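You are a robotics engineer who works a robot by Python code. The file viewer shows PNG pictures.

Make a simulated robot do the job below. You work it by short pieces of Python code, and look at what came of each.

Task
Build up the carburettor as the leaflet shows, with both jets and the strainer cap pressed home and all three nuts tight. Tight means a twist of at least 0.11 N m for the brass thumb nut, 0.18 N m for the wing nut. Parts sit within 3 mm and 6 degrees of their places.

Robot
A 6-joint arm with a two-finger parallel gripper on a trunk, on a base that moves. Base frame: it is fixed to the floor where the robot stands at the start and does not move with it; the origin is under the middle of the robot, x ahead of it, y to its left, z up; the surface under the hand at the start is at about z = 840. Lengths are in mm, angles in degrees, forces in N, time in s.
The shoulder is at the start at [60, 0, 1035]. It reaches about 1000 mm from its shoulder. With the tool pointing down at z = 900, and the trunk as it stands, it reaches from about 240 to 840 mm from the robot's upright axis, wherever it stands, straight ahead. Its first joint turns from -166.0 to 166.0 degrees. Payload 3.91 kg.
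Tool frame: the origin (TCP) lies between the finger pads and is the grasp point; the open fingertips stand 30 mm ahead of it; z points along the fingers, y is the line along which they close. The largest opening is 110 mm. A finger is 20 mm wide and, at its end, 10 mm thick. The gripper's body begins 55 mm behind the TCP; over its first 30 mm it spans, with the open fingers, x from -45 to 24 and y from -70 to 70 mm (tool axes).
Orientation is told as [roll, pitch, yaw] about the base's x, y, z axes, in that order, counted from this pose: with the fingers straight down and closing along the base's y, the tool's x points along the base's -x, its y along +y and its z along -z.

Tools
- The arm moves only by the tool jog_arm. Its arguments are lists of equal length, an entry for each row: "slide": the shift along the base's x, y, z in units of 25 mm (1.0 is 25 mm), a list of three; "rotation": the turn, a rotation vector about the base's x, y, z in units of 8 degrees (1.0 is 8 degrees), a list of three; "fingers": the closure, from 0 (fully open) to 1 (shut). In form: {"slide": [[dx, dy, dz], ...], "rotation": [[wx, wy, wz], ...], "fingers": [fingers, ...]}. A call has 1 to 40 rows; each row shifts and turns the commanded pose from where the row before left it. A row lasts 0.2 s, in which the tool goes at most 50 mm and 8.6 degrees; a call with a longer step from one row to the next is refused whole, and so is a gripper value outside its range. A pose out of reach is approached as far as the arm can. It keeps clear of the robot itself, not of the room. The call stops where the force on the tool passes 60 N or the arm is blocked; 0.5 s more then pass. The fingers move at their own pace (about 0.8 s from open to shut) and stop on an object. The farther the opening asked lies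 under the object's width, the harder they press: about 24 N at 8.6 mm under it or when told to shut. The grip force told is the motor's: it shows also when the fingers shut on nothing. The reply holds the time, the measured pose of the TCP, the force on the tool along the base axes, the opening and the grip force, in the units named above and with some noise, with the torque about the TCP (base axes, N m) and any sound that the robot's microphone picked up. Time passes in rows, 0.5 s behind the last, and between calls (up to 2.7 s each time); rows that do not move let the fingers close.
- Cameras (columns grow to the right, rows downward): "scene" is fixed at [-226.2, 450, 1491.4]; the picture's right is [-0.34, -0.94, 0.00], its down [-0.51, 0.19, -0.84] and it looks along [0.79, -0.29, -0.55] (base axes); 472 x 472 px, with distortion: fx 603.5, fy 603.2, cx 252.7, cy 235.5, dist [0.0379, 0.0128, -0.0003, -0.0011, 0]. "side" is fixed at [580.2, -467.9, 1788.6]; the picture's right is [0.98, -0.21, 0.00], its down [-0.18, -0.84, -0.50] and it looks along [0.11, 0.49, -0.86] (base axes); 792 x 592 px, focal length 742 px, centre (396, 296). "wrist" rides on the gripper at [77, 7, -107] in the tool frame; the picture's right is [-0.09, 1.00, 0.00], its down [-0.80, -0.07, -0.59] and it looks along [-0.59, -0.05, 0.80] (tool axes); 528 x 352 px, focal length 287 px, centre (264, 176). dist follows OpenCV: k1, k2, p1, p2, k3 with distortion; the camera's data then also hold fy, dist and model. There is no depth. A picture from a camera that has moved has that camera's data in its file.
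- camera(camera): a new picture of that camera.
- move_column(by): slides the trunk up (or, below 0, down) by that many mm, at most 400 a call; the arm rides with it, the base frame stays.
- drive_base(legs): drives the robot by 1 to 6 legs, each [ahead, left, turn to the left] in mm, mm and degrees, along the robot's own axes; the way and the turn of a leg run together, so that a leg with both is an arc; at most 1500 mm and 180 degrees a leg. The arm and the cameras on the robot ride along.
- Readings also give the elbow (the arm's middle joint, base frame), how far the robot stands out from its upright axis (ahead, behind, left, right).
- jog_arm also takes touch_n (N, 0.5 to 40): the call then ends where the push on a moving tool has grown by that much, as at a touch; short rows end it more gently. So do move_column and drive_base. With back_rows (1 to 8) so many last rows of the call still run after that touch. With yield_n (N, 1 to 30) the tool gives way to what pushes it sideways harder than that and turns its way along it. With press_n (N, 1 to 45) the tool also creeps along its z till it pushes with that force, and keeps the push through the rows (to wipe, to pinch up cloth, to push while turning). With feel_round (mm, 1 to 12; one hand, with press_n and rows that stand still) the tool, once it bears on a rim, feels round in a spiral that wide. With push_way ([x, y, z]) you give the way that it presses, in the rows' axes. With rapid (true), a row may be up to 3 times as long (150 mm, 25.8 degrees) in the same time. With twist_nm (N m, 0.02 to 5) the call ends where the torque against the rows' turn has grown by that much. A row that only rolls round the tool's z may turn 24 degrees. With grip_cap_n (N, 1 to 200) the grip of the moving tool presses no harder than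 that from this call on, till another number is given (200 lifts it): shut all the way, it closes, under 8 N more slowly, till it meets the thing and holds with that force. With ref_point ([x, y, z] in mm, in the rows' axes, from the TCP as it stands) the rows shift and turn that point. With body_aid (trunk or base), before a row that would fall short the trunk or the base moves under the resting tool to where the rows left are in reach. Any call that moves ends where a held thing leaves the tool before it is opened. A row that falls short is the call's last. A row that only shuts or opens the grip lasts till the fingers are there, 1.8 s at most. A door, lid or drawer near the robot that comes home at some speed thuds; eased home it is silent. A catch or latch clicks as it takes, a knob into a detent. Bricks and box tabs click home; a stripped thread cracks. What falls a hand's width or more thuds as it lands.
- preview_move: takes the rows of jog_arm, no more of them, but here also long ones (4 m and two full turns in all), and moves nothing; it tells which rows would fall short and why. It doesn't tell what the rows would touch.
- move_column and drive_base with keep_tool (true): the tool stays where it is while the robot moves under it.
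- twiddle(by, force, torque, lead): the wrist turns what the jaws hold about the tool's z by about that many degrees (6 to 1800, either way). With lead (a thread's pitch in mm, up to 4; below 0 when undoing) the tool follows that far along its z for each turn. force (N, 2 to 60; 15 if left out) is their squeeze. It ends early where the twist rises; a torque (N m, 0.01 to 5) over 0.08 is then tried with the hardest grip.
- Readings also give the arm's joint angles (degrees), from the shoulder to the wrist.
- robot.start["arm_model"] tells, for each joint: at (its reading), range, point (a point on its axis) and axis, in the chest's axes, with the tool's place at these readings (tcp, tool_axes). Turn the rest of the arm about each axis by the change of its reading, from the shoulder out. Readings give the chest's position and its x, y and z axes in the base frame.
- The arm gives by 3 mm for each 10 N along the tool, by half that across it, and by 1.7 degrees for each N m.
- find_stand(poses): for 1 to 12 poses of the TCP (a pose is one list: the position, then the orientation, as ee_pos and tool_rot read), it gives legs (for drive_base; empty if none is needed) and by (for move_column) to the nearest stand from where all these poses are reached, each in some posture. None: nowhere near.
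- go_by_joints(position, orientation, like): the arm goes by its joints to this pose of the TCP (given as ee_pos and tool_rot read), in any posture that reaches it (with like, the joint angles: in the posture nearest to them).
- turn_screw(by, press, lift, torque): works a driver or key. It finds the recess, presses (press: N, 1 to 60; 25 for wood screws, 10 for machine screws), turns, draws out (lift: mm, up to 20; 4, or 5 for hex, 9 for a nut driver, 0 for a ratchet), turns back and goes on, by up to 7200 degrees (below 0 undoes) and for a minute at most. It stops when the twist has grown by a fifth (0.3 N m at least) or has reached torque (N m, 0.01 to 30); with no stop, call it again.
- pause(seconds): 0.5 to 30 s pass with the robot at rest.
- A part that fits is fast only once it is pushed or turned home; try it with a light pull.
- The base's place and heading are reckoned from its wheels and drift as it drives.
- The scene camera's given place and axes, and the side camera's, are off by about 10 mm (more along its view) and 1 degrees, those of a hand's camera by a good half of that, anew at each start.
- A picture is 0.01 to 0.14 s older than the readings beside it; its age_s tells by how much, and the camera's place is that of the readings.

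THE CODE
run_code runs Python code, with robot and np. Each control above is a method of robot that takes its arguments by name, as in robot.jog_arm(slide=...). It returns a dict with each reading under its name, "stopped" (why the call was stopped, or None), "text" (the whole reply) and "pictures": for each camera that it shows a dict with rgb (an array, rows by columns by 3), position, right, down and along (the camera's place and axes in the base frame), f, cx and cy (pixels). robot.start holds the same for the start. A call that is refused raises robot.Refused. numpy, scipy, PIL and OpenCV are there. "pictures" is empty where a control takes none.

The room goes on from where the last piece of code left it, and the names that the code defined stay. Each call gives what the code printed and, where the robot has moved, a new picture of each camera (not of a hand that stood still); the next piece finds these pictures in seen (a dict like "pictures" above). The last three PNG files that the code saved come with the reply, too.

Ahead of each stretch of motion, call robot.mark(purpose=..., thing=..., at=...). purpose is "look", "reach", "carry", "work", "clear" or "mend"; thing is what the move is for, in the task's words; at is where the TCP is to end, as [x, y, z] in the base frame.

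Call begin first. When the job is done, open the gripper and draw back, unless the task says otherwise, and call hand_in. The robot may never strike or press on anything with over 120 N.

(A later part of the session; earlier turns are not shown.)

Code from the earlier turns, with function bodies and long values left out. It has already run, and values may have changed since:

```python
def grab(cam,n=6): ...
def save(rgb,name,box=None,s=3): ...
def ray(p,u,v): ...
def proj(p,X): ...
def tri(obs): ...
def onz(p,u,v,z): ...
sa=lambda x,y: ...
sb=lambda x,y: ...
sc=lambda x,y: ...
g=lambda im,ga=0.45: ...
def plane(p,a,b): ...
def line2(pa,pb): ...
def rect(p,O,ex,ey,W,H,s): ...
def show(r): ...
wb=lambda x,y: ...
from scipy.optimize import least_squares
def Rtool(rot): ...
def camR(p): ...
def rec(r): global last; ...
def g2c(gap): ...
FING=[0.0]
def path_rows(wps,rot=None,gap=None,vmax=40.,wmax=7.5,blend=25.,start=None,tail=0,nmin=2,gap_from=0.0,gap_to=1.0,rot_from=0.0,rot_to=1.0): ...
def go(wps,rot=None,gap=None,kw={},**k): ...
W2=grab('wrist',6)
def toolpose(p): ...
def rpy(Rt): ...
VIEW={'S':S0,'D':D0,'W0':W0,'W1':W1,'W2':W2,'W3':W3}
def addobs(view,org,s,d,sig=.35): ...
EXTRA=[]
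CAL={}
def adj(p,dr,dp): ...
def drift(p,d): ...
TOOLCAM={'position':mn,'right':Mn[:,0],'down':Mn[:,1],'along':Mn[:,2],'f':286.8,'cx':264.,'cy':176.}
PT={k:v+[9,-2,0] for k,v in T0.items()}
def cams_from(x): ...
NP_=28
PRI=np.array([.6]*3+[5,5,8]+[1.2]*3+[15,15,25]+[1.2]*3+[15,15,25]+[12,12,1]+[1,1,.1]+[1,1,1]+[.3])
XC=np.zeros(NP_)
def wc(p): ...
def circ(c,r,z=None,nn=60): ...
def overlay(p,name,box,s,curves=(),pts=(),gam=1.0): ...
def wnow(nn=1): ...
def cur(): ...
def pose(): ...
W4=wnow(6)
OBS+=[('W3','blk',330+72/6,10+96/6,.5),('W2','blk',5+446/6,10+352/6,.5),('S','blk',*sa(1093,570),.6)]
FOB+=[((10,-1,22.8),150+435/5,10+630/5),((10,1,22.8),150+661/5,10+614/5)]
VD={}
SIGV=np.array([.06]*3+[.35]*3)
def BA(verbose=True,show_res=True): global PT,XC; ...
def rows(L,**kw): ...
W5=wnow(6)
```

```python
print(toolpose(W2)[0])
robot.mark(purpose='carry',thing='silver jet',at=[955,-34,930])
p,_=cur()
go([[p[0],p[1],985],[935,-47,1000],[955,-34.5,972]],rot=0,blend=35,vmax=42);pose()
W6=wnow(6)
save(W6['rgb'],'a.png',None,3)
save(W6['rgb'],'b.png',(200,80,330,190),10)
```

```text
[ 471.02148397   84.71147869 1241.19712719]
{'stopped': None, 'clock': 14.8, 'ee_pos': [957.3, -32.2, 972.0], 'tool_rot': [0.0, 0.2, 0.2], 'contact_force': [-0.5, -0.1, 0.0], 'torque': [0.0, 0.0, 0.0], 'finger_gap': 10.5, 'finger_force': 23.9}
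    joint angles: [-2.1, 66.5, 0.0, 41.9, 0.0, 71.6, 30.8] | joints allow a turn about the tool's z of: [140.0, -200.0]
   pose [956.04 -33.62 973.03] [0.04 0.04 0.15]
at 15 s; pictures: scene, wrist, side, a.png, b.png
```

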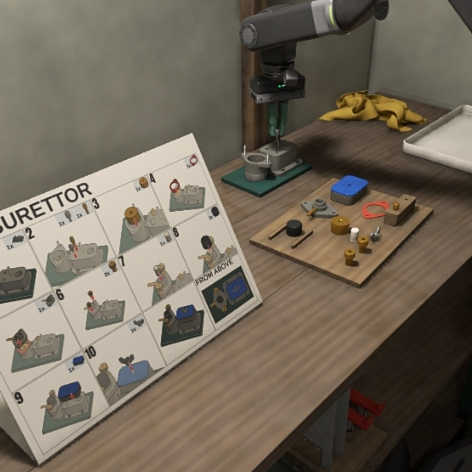

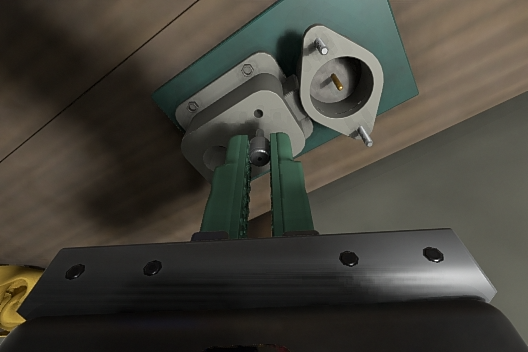

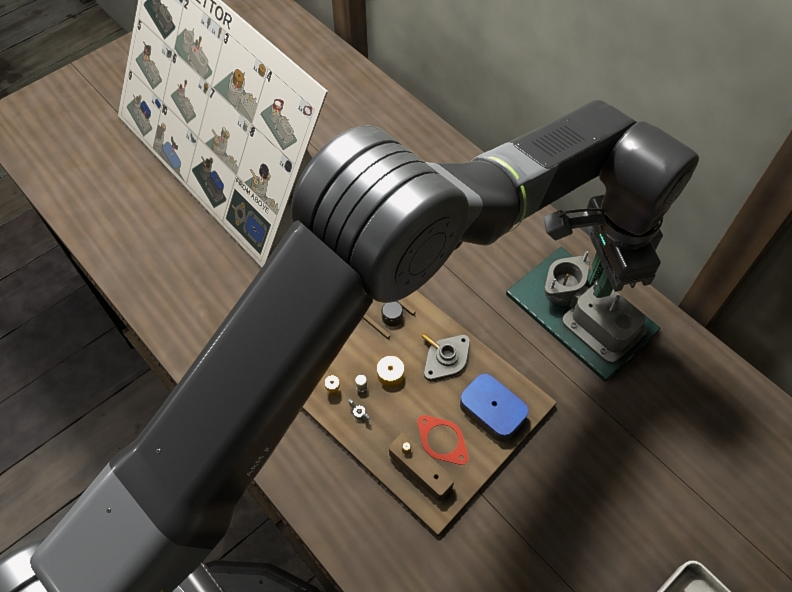

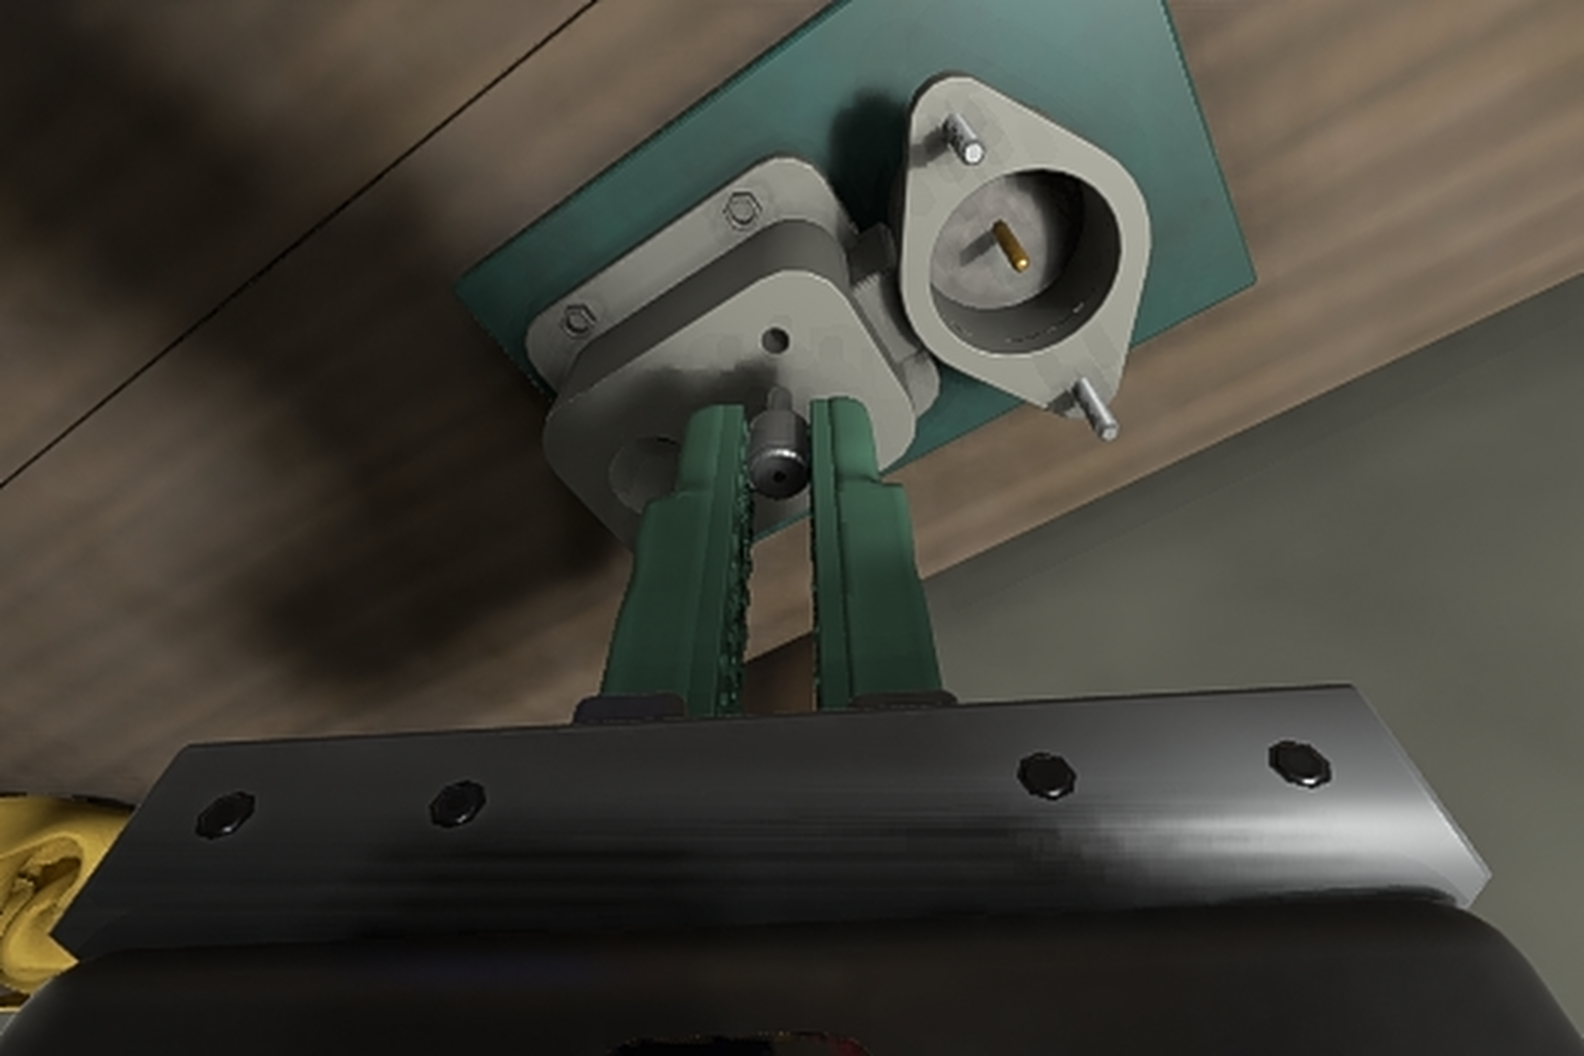

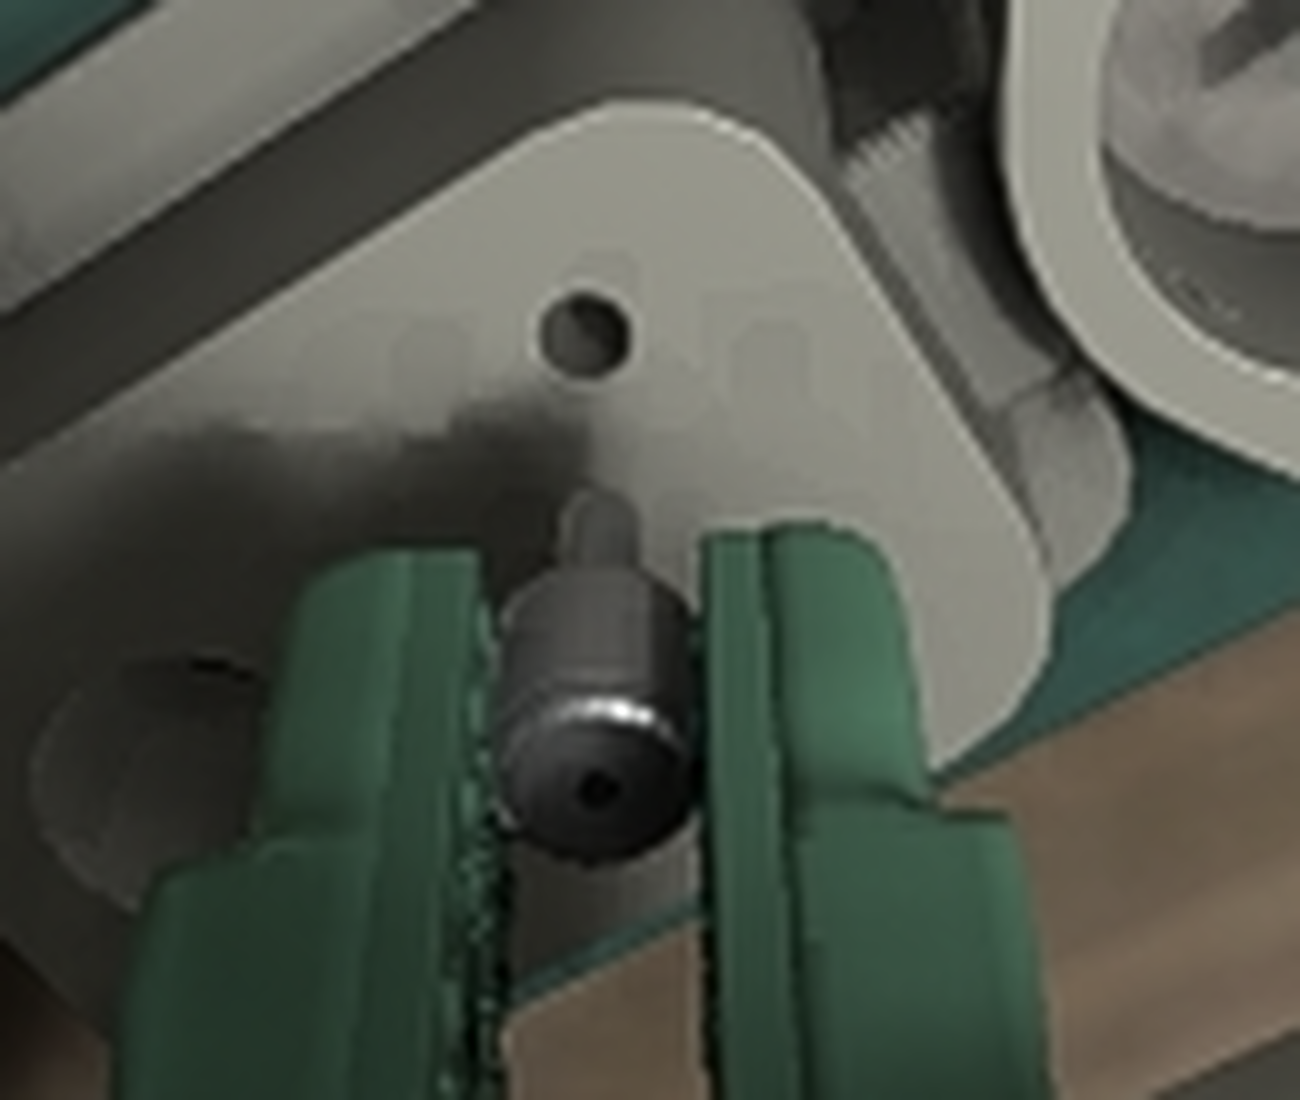

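```python
VIEW['W6']=W6
save(W6['rgb'],'a.png',(290,15,430,155),9)
save(W6['rgb'],'b.png',(140,35,290,140),8)
```

```text
at 15 s; pictures: a.png, b.png
```

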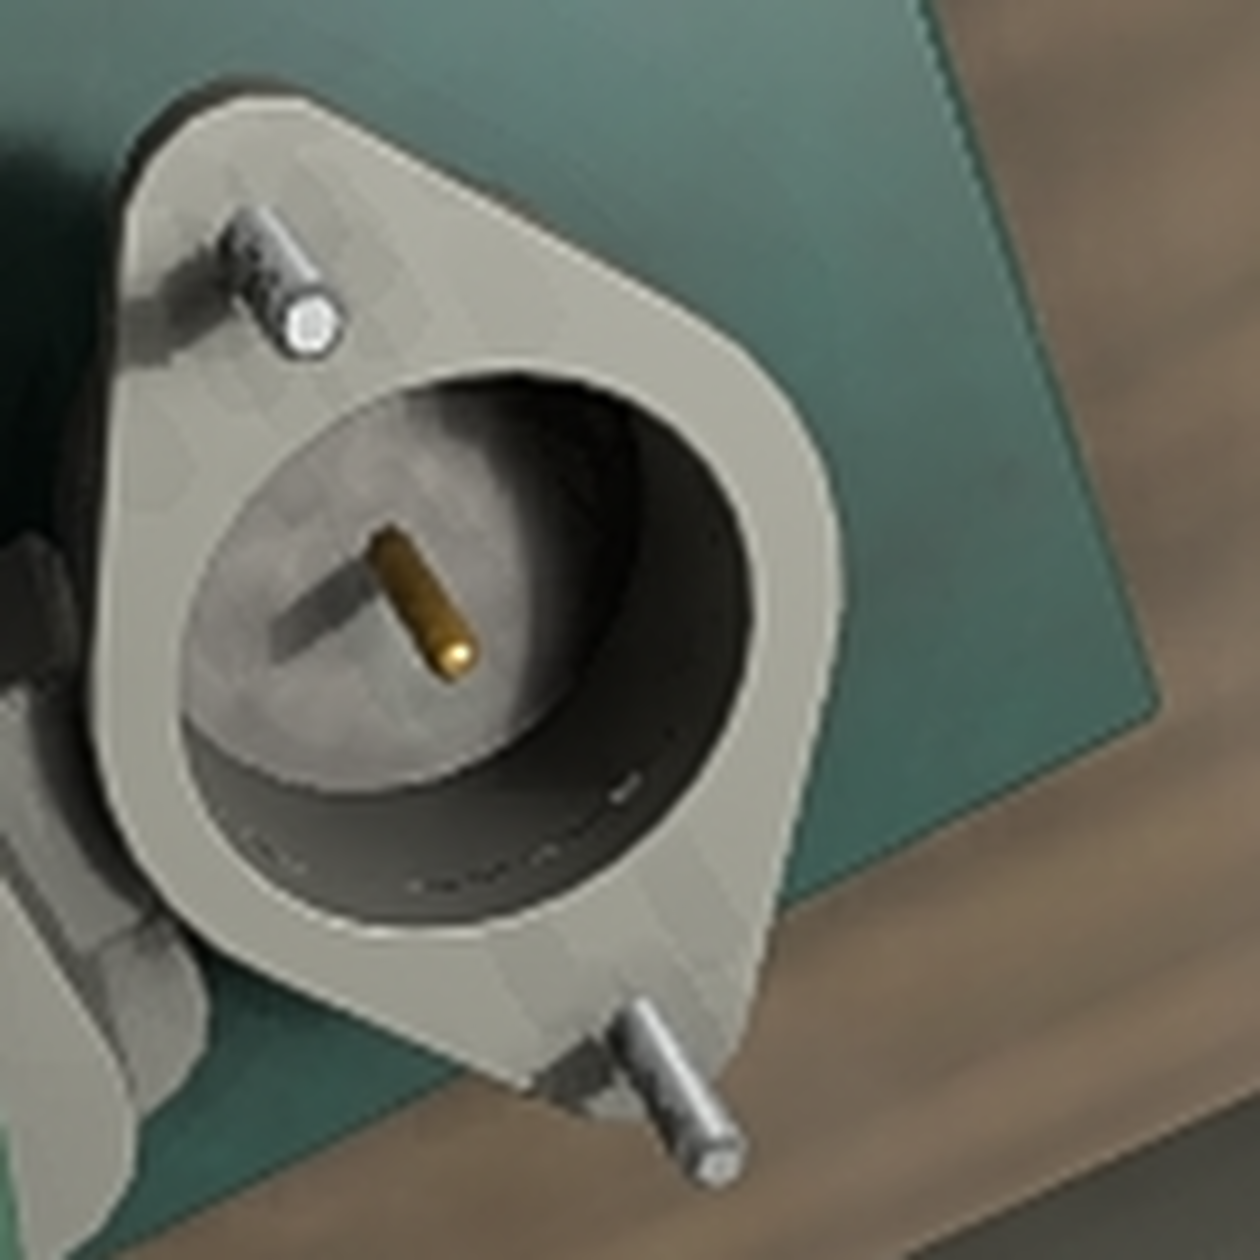

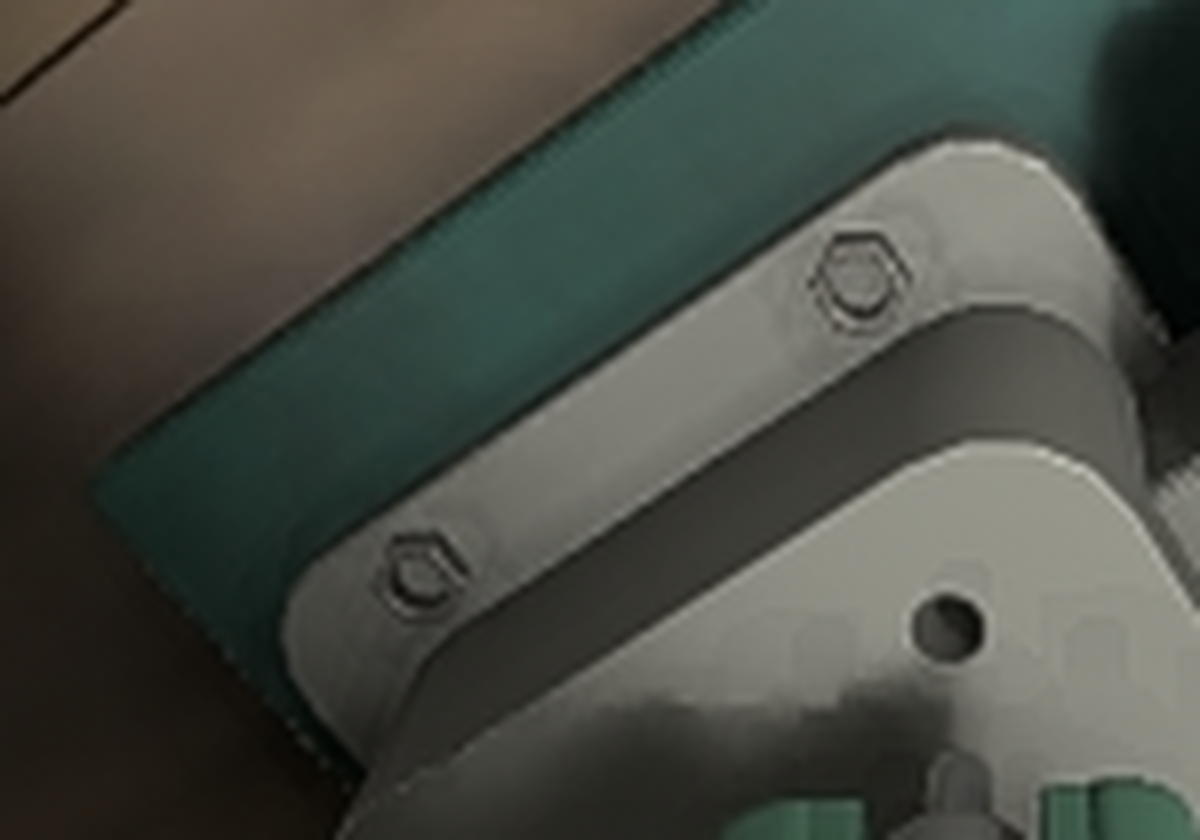

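```python
addobs('W6',(290,15),9,{'studNtop':(311,327),'studFtop':(717,1166),'pintop':(455,659),'pl2':(1162,712)},.3)
addobs('W6',(140,35),8,{'holeSm':(948,629),'pl3':(88,490),'bolt1':(860,286),'bolt2':(419,581)},.3)
OBS+=[('D','bolt1',*sb(553,633),.4),('D','bolt2',*sb(761,811),.4),('S','bolt1',*sa(406,293),.7),('S','bolt2',*sa(496,246),.7)]
BA(['holeSm','holeBig','studNtop','studFtop','pintop','studtop','pl1','pl2','pl3','bolt1','bolt2'])
print(VD['W6'].round(2))
def TC():
    tc=adj(TOOLCAM,XC[0:3],XC[3:6]);tc['f']*=1+XC[27]/100;return tc
def t_onz(u,v,z): return onz(TC(),u,v,z)
# jet in the tool frame
ztop=911.85-PT['jetS'][2]
top=t_onz(200+597/10,80+788/10,ztop);print('jet top in tool',top.round(2))
p,Rt=toolpose(W6);w=CAL['W6']
T2W=lambda X:p+np.array(X)@Rt.T
print('world',T2W(top).round(2))
c=[circ(top,5.5,ztop+1),circ(top,5.5,31.5),circ(top,2.5,31.5+14),circ(top,2.5,31.5+18)]
overlay(w,'a.png',(235,100,285,175),16,[T2W(x) for x in c]+[circ(PT['holeSm'],3)],gam=.7)
```

```text
mount [-0.18  0.48 -0.47  0.74 -1.97 -8.56] [0.1  0.09 0.08 0.27 0.75 0.96] drift [ 6.67 -5.42 -0.42 -0.62  0.23  0.04] fing [-0.83  0.85 -2.45 -0.06] cost 57.1 n 194
  res D tray_c2 [-0.1 -1.4]
  res D pl1 [ 0.  -1.2]
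  res W1 pl1 [-1.5  0.1]
holeSm [955.1 -35.1 899.3] [0.8 0.4 1.3]
holeBig [981.5 -20.7 899.2] [1.  0.7 1.3]
studNtop [912.6   4.4 920.2] [0.7 0.4 1.3]
studFtop [972.8  37.  920.2] [0.9 0.6 1.4]
pintop [942.1  20.5 897. ] [0.9 0.6 1.8]
studtop [980.  -49.3 937. ] [1.  0.7 1.5]
pl1 [864.9  40.5 851.6] [0.9 0.7 1.2]
pl2 [968.9  97.2 851.6] [0.9 0.7 1.2]
pl3 [ 954.2 -125.9  851.7] [0.8 0.5 1.2]
bolt1 [936.  -42.4 863.6] [0.8 0.4 1.6]
bolt2 [961.5 -90.  864.4] [0.8 0.5 1.4]
[ 0.03 -0.   -0.02  0.05 -0.24  0.06]
jet top in tool [-0.53 -0.31 18.25]
world [956.56 -33.91 954.78]
at 15 s; pictures: a.png
```

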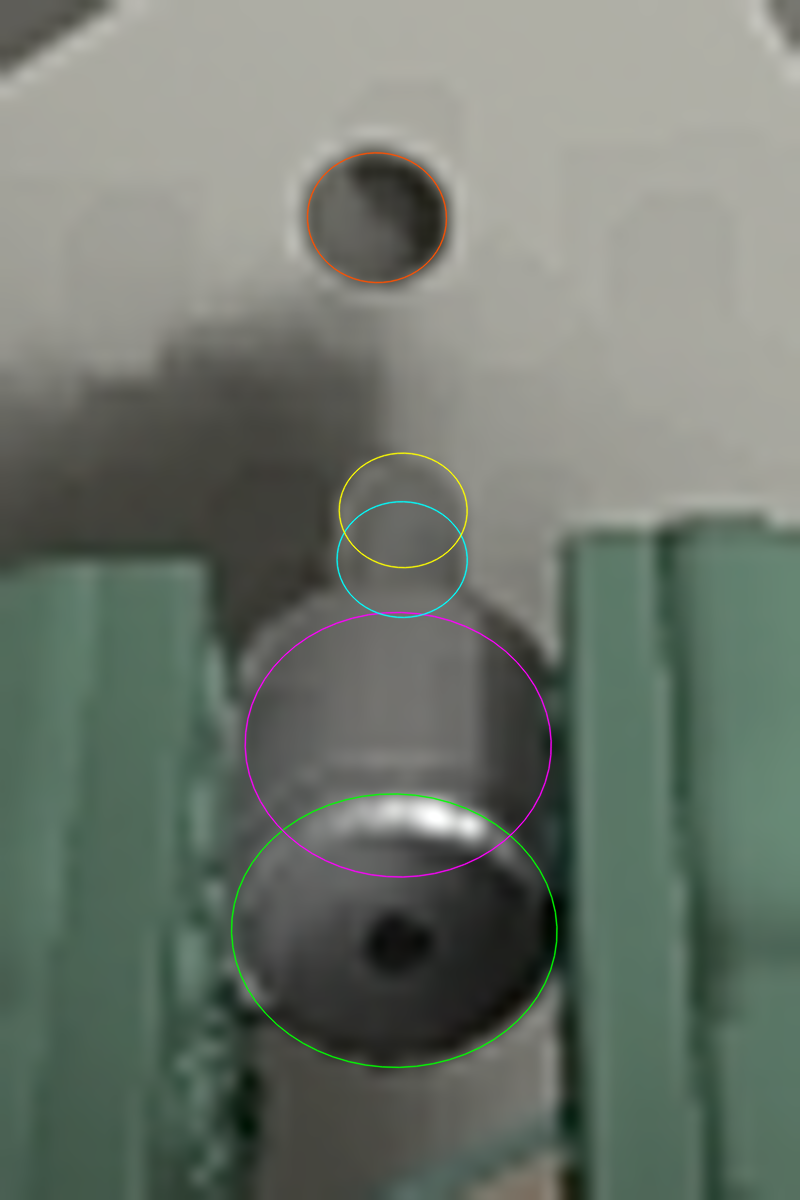

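```python
rows([(-.9,-1.2,-10,0,None),(0,0,-7,0,None),(0,0,-2.5,0,None)]);pose()
W7=wnow(6);w=wc(W7);p,Rt=toolpose(W7)
overlay(w,'a.png',(235,105,285,175),16,[T2W(x) for x in [circ(top,5.5,ztop+1),circ(top,2.5,31.5+18),circ(top,2.5,p[2]-PT['holeSm'][2])]]+[circ(PT['holeSm'],3)],gam=.6)
save(g(W7['rgb'],.6),'b.png',(235,105,285,175),16)
```

```text
{'stopped': None, 'clock': 15.7, 'ee_pos': [954.2, -34.3, 953.8], 'tool_rot': [0.0, 0.2, 0.2], 'contact_force': [-0.4, 0.1, 0.0], 'torque': [0.0, 0.05, 0.01], 'finger_gap': 10.5, 'finger_force': 24.0}
    joint angles: [-2.1, 67.5, 0.0, 43.2, 0.0, 69.3, 30.7] | joints allow a turn about the tool's z of: [140.0, -200.0]
   pose [954.07 -35.17 953.65] [0.05 0.03 0.25]
at 16 s; pictures: scene, wrist, side, a.png, b.png
```

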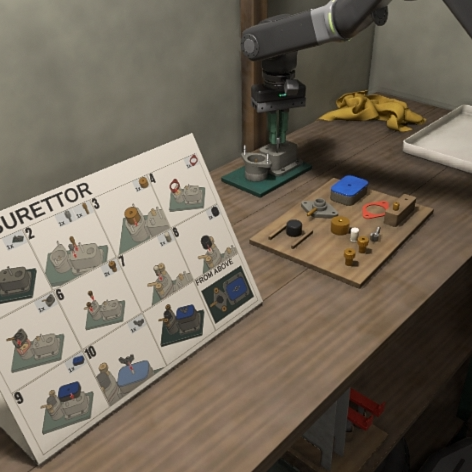

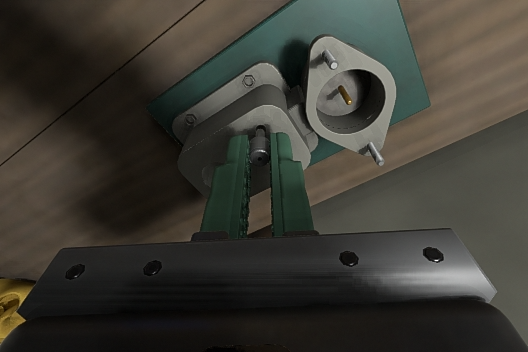

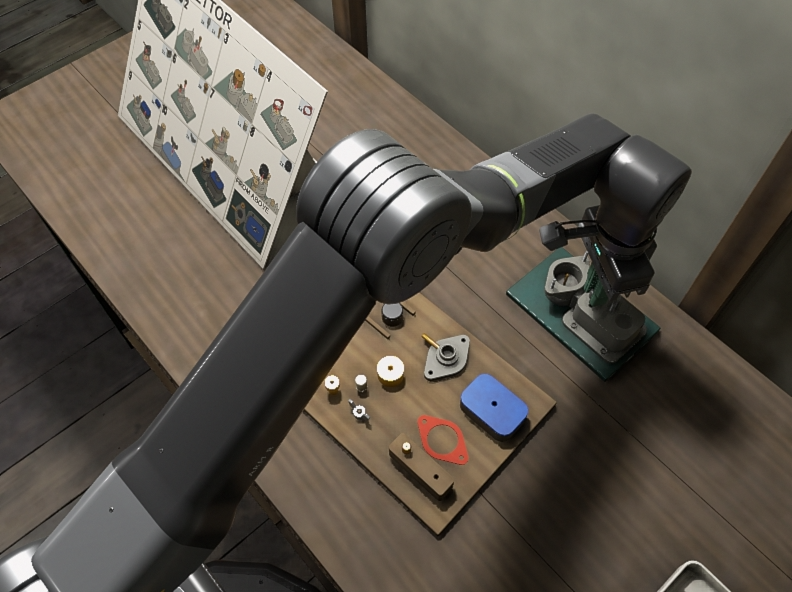

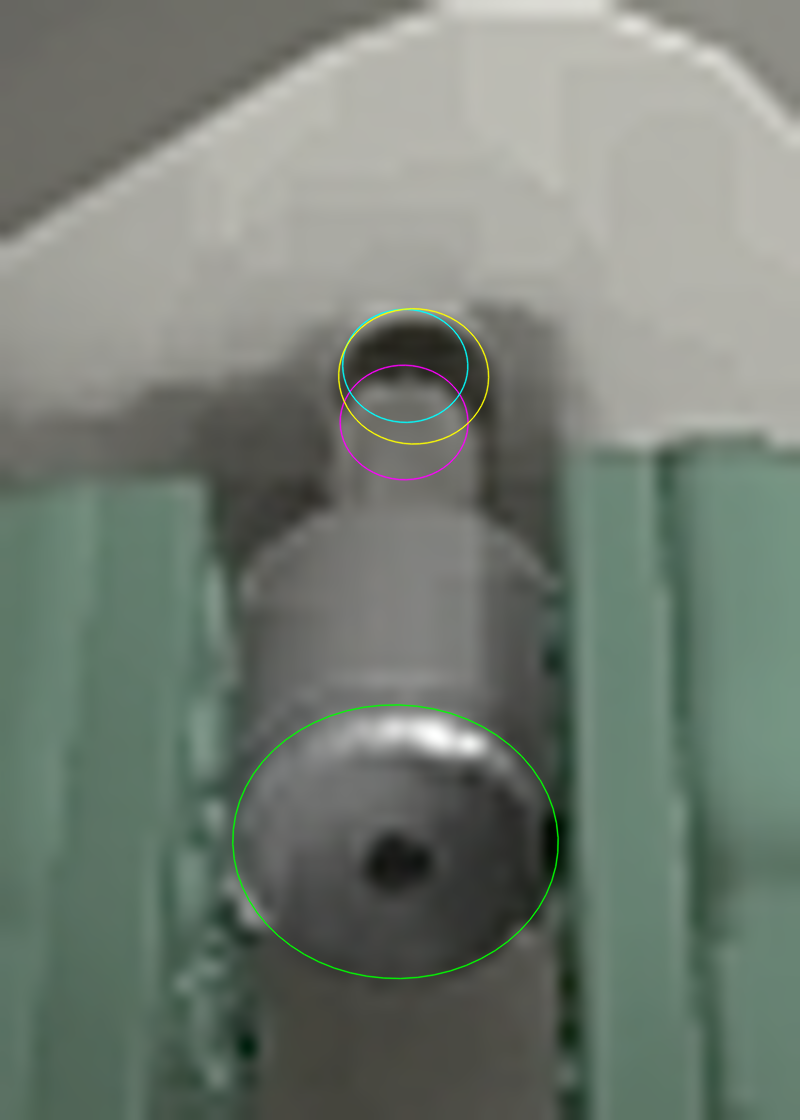

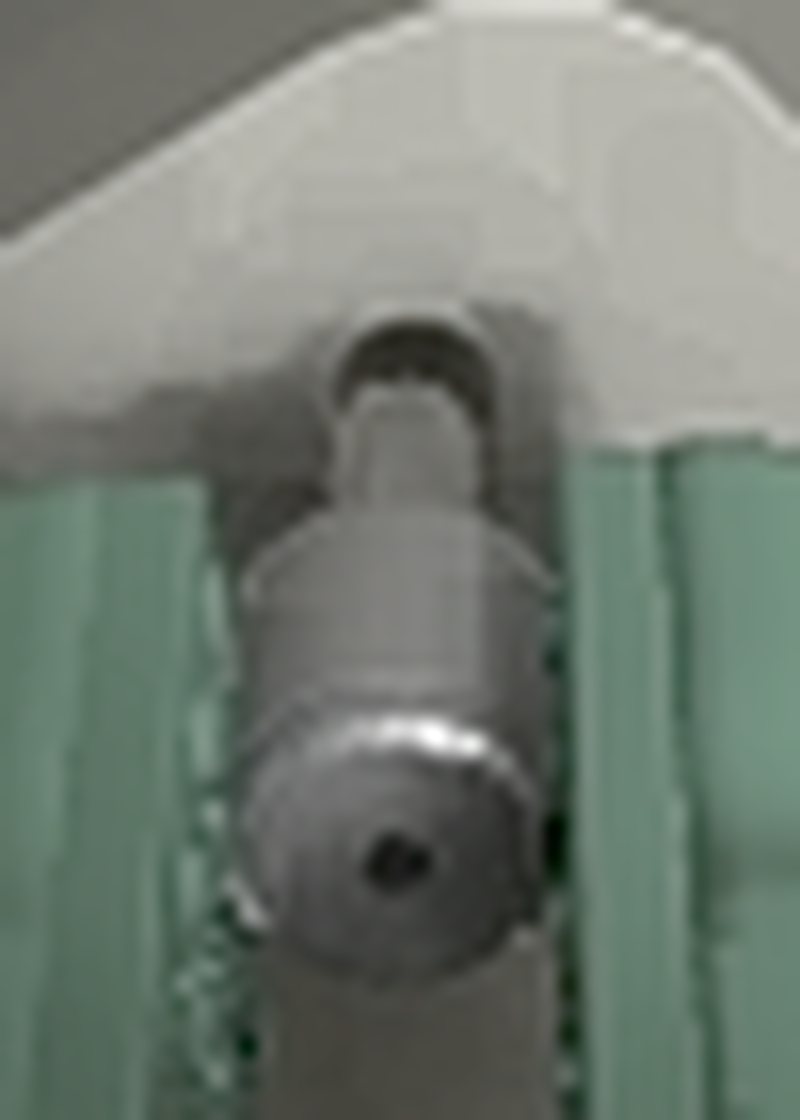

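```python
rows([(1.2,.3,-2,0,None)]+[(0,0,-2,0,None)]*5+[(0,0,-3,0,None)]*4,touch_n=5);pose()
W8=wnow(4)
save(g(W8['rgb'],.6),'b.png',(225,105,295,175),14)
```

```text
{'stopped': "stopped in row 7: the force on the tool changed by as much as was asked; the commanded pose now lies on the row's line, as far along as the tool got", 'clock': 17.5, 'ee_pos': [955.5, -33.8, 945.9], 'tool_rot': [0.0, 0.2, 0.2], 'contact_force': [-0.8, -0.9, -0.8], 'torque': [0.0, 0.0, 0.0], 'finger_gap': 10.5, 'finger_force': 24.0}
    joint angles: [-2.0, 68.2, 0.0, 42.9, 0.0, 68.8, 30.7] | joints allow a turn about the tool's z of: [140.0, -200.0] | stopped in row 7: the force on the tool changed by as much as was asked; the commanded pose now lies on the row's line, as far along as the tool got
   pose [955.18 -34.75 945.79] [0.03 0.08 0.22]
at 18 s; pictures: scene, wrist, side, b.png
```

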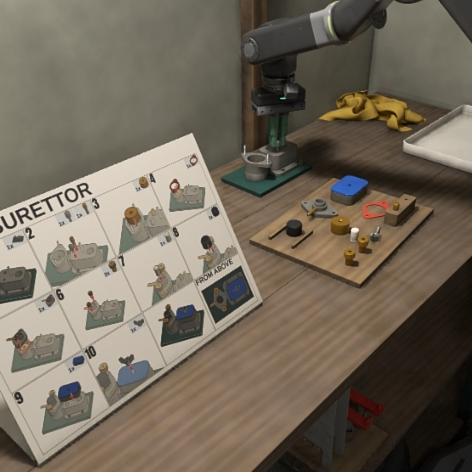

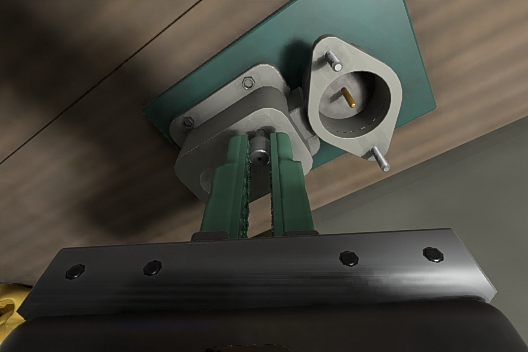

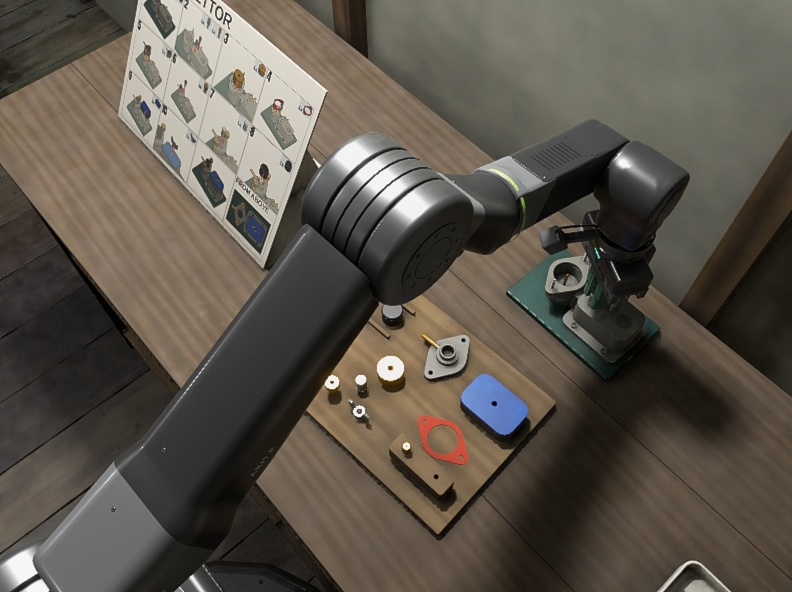

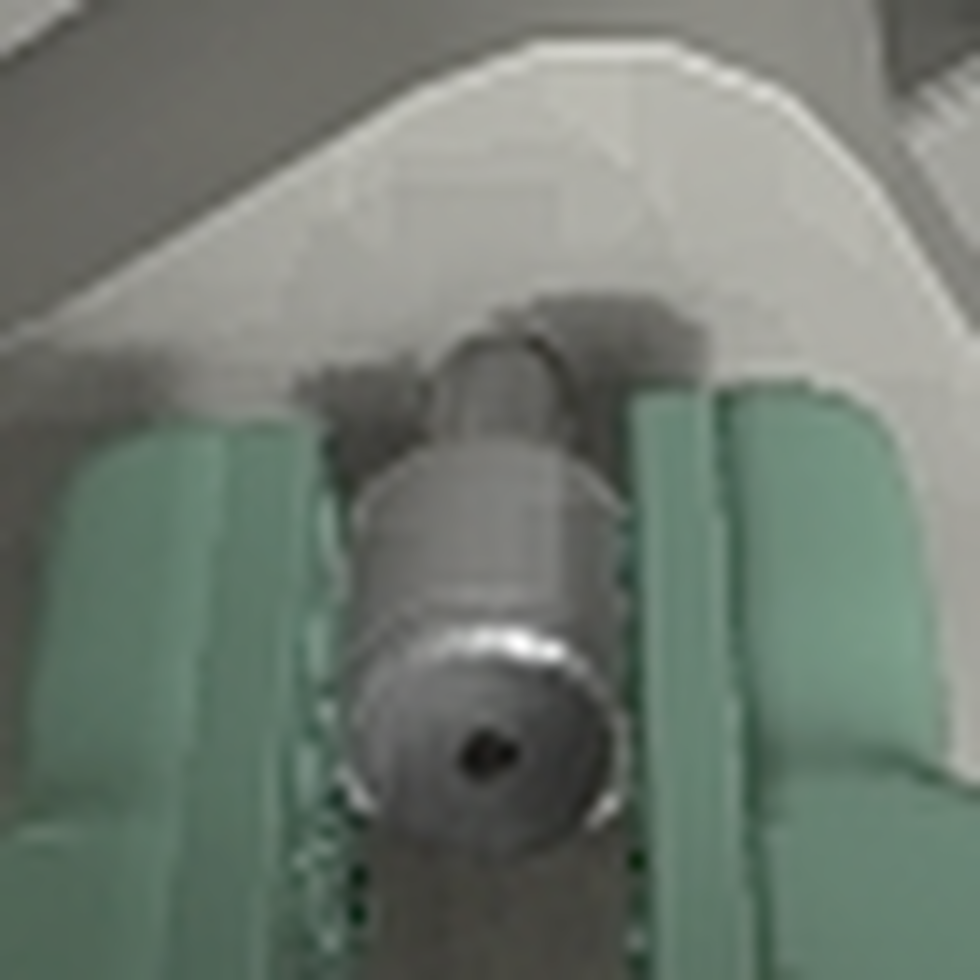

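```python
robot.mark(purpose='work',thing='silver jet',at=[955,-35,931])
rows([(0,0,0,0,None)]*7,press_n=18);pose()
W9=wnow(4)
save(g(W9['rgb'],.6),'b.png',(225,105,295,175),14)
```

```text
{'stopped': None, 'clock': 19.1, 'ee_pos': [956.5, -35.7, 928.2], 'tool_rot': [0.0, -0.2, 0.3], 'contact_force': [1.2, -0.9, 17.1], 'torque': [-0.09, 0.06, 0.0], 'finger_gap': 10.9, 'finger_force': 24.4}
    mean force: [2.71, -0.5, 5.75] | joint angles: [-2.0, 69.9, 0.0, 42.6, -0.1, 67.4, 30.7] | joints allow a turn about the tool's z of: [140.0, -200.0] | heard: snap
   pose [957.14 -34.83 928.73] [ 0.02 -0.17  0.18]
at 19 s; pictures: scene, wrist, side, b.png
```

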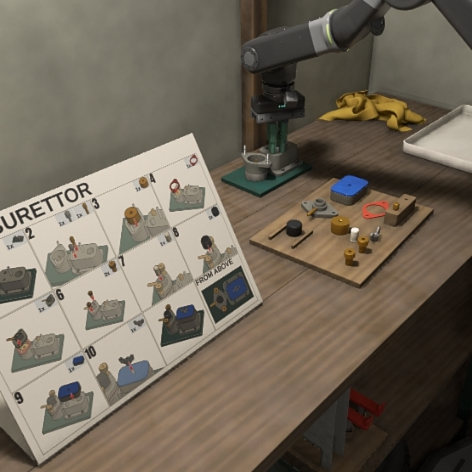

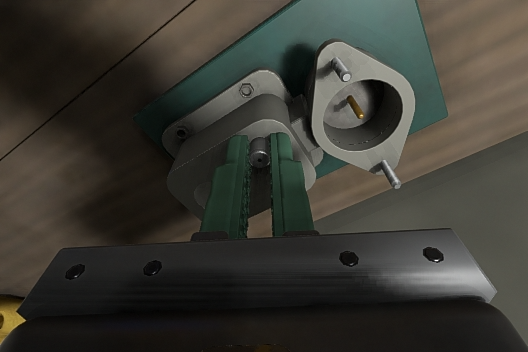

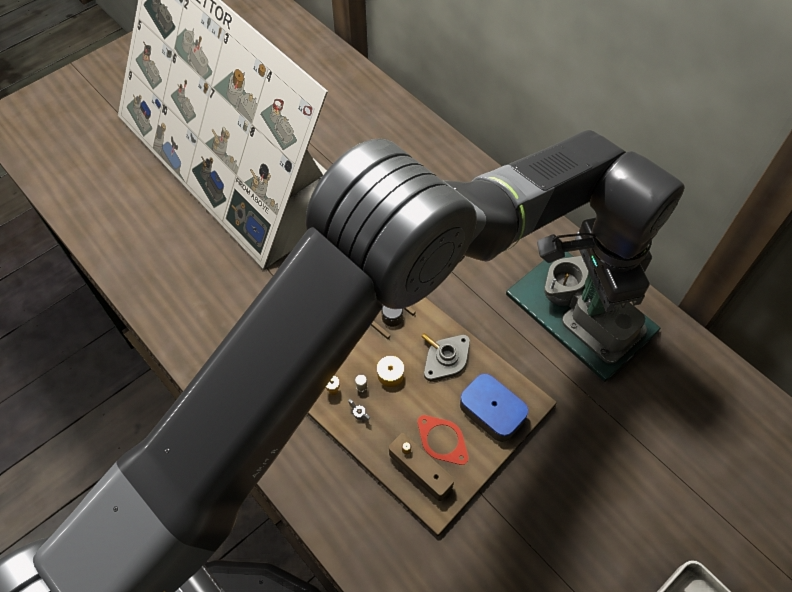

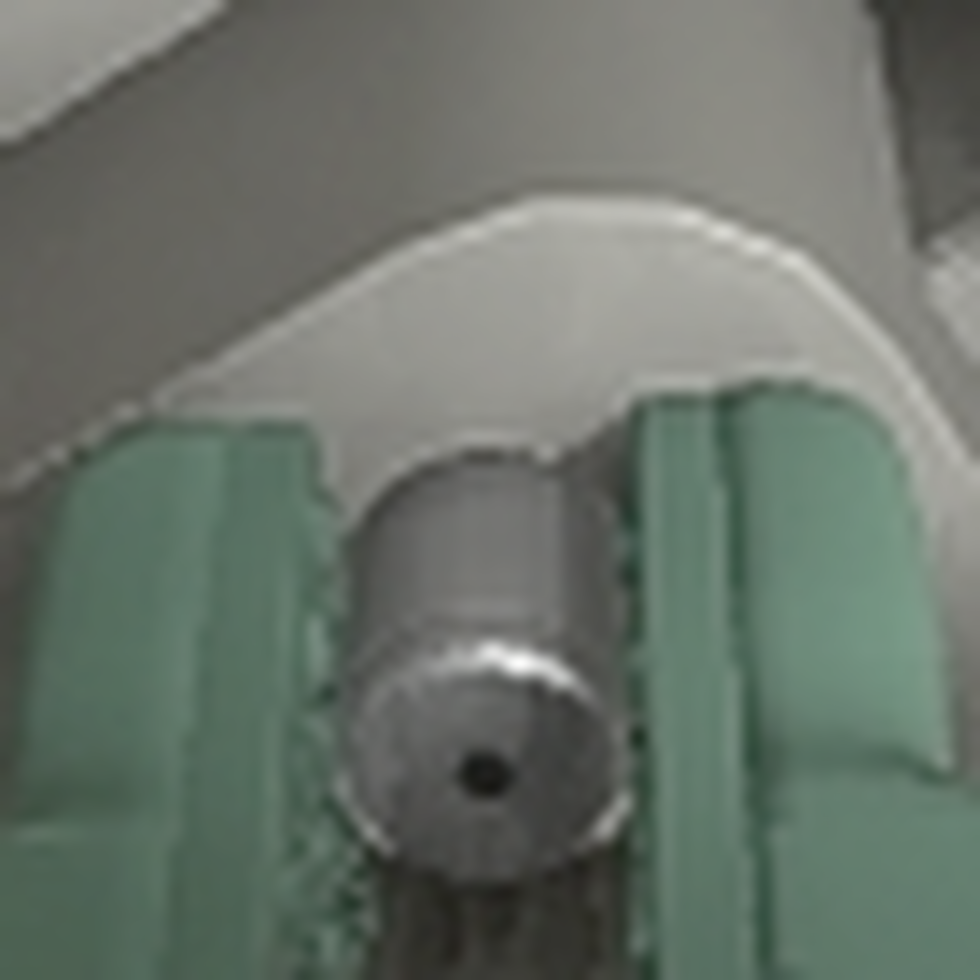

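```python
w=wc(W9)
overlay(w,'a.png',(230,30,430,200),6,pts=[PT[k] for k in ('studNtop','studFtop','pintop','bolt1')],curves=[circ(PT['holeSm'],5.5,899),circ(PT['holeSm'],5.5,912)])
rows([(0,0,3.5,0,None),(0,0,2.8,0,None),(0,0,0,0,None),(0,0,0,0,None),(0,0,0,0,None)]);pose()
W10=wnow(4)
save(g(W10['rgb'],.6),'b.png',(225,105,295,175),14)
```

```text
{'stopped': None, 'clock': 20.2, 'ee_pos': [956.5, -35.7, 928.2], 'tool_rot': [0.0, -0.2, 0.3], 'contact_force': [3.2, -0.2, 4.0], 'torque': [0.01, -0.07, 0.01], 'finger_gap': 10.8, 'finger_force': 23.9}
    mean force: [2.63, -0.95, 4.04] | joint angles: [-2.0, 69.6, 0.0, 43.0, -0.1, 67.2, 30.7] | joints allow a turn about the tool's z of: [140.0, -200.0]
   pose [957.14 -34.86 928.73] [ 0.02 -0.18  0.15]
at 20 s; pictures: scene, wrist, side, a.png, b.png
```

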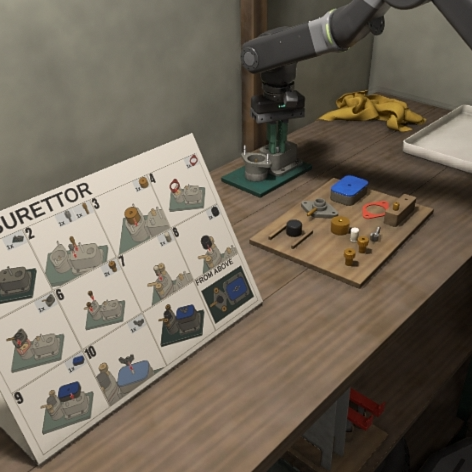

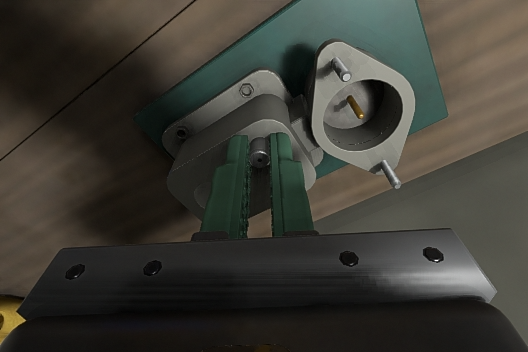

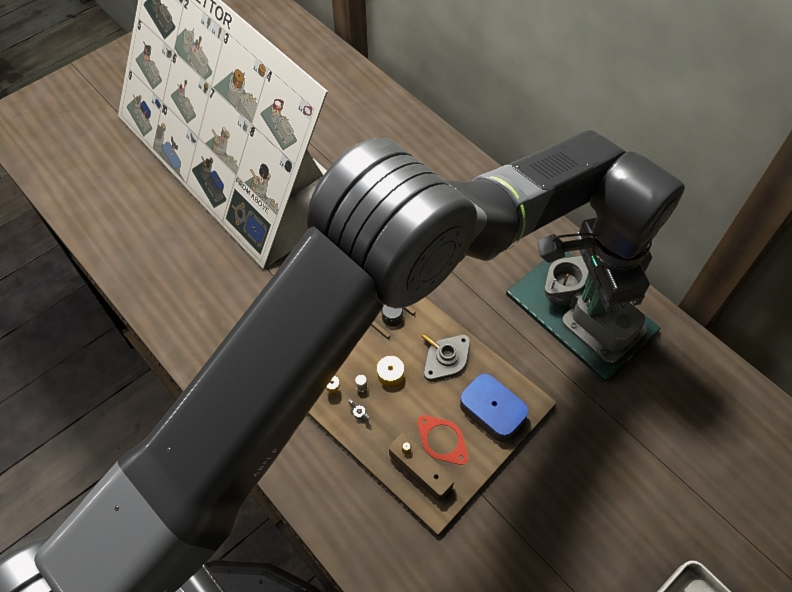

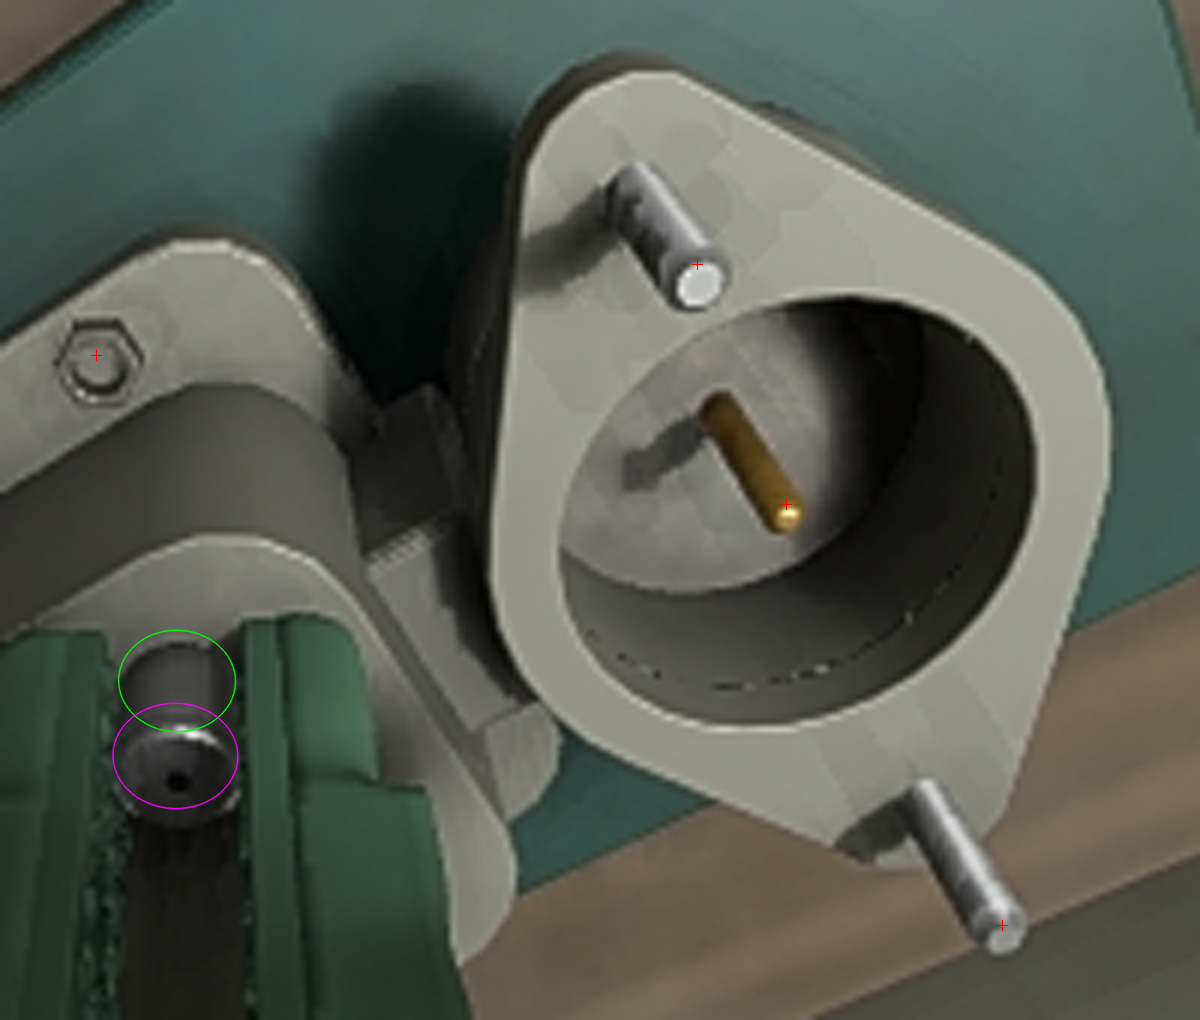

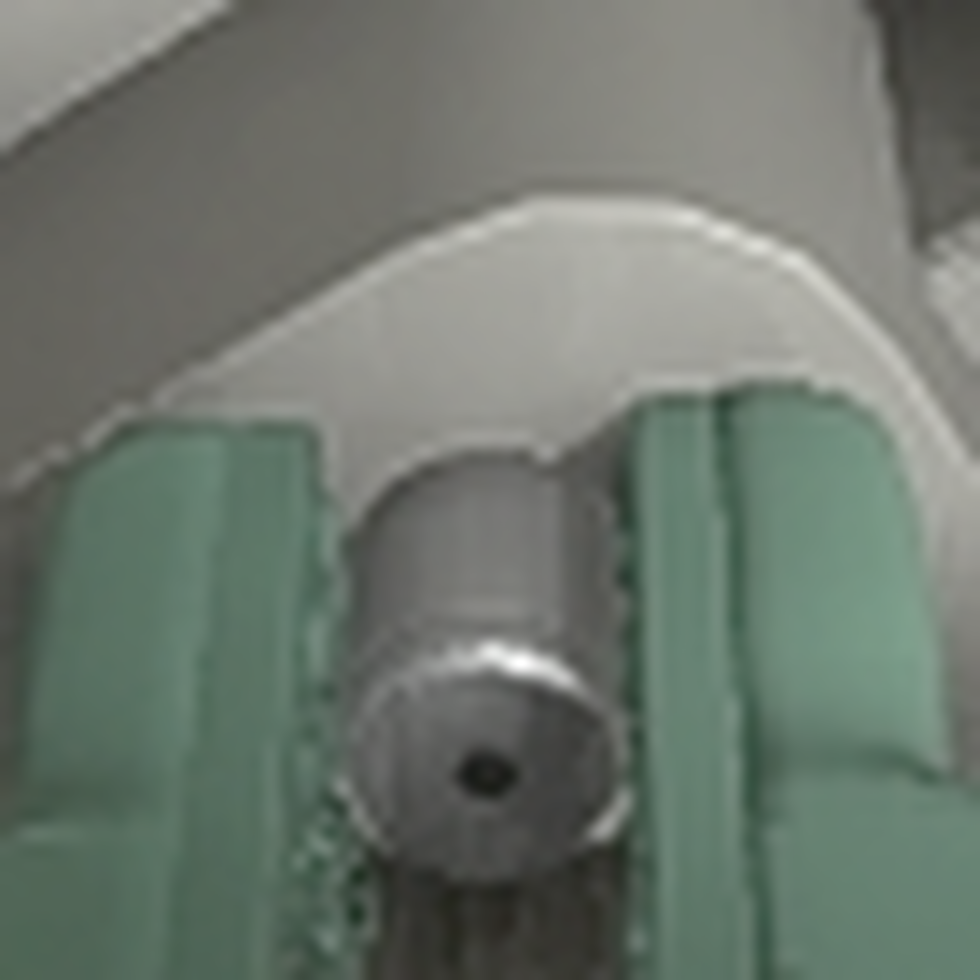

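```python
rows([(0,0,3.6,0,None),(0,0,0,0,None),(0,0,0,0,None),(0,0,0,0,None)]);pose()
W10=wnow(4)
save(W7['rgb'],'a.png',(230,25,410,180),7)
save(W8['rgb'],'b.png',(230,25,410,180),7)
save(W10['rgb'],'c.png',(230,45,410,200),7)
```

```text
{'stopped': None, 'clock': 21.1, 'ee_pos': [956.5, -35.7, 928.2], 'tool_rot': [0.0, -0.2, 0.3], 'contact_force': [4.4, 0.4, -6.1], 'torque': [0.01, -0.15, 0.01], 'finger_gap': 10.8, 'finger_force': 24.1}
    mean force: [4.52, 0.13, -3.85] | joint angles: [-2.0, 69.4, 0.0, 43.3, -0.1, 67.0, 30.8] | joints allow a turn about the tool's z of: [140.0, -200.0]
   pose [957.18 -34.9  928.76] [ 0.01 -0.2   0.14]
at 21 s; pictures: scene, wrist, side, a.png, b.png, c.png
```

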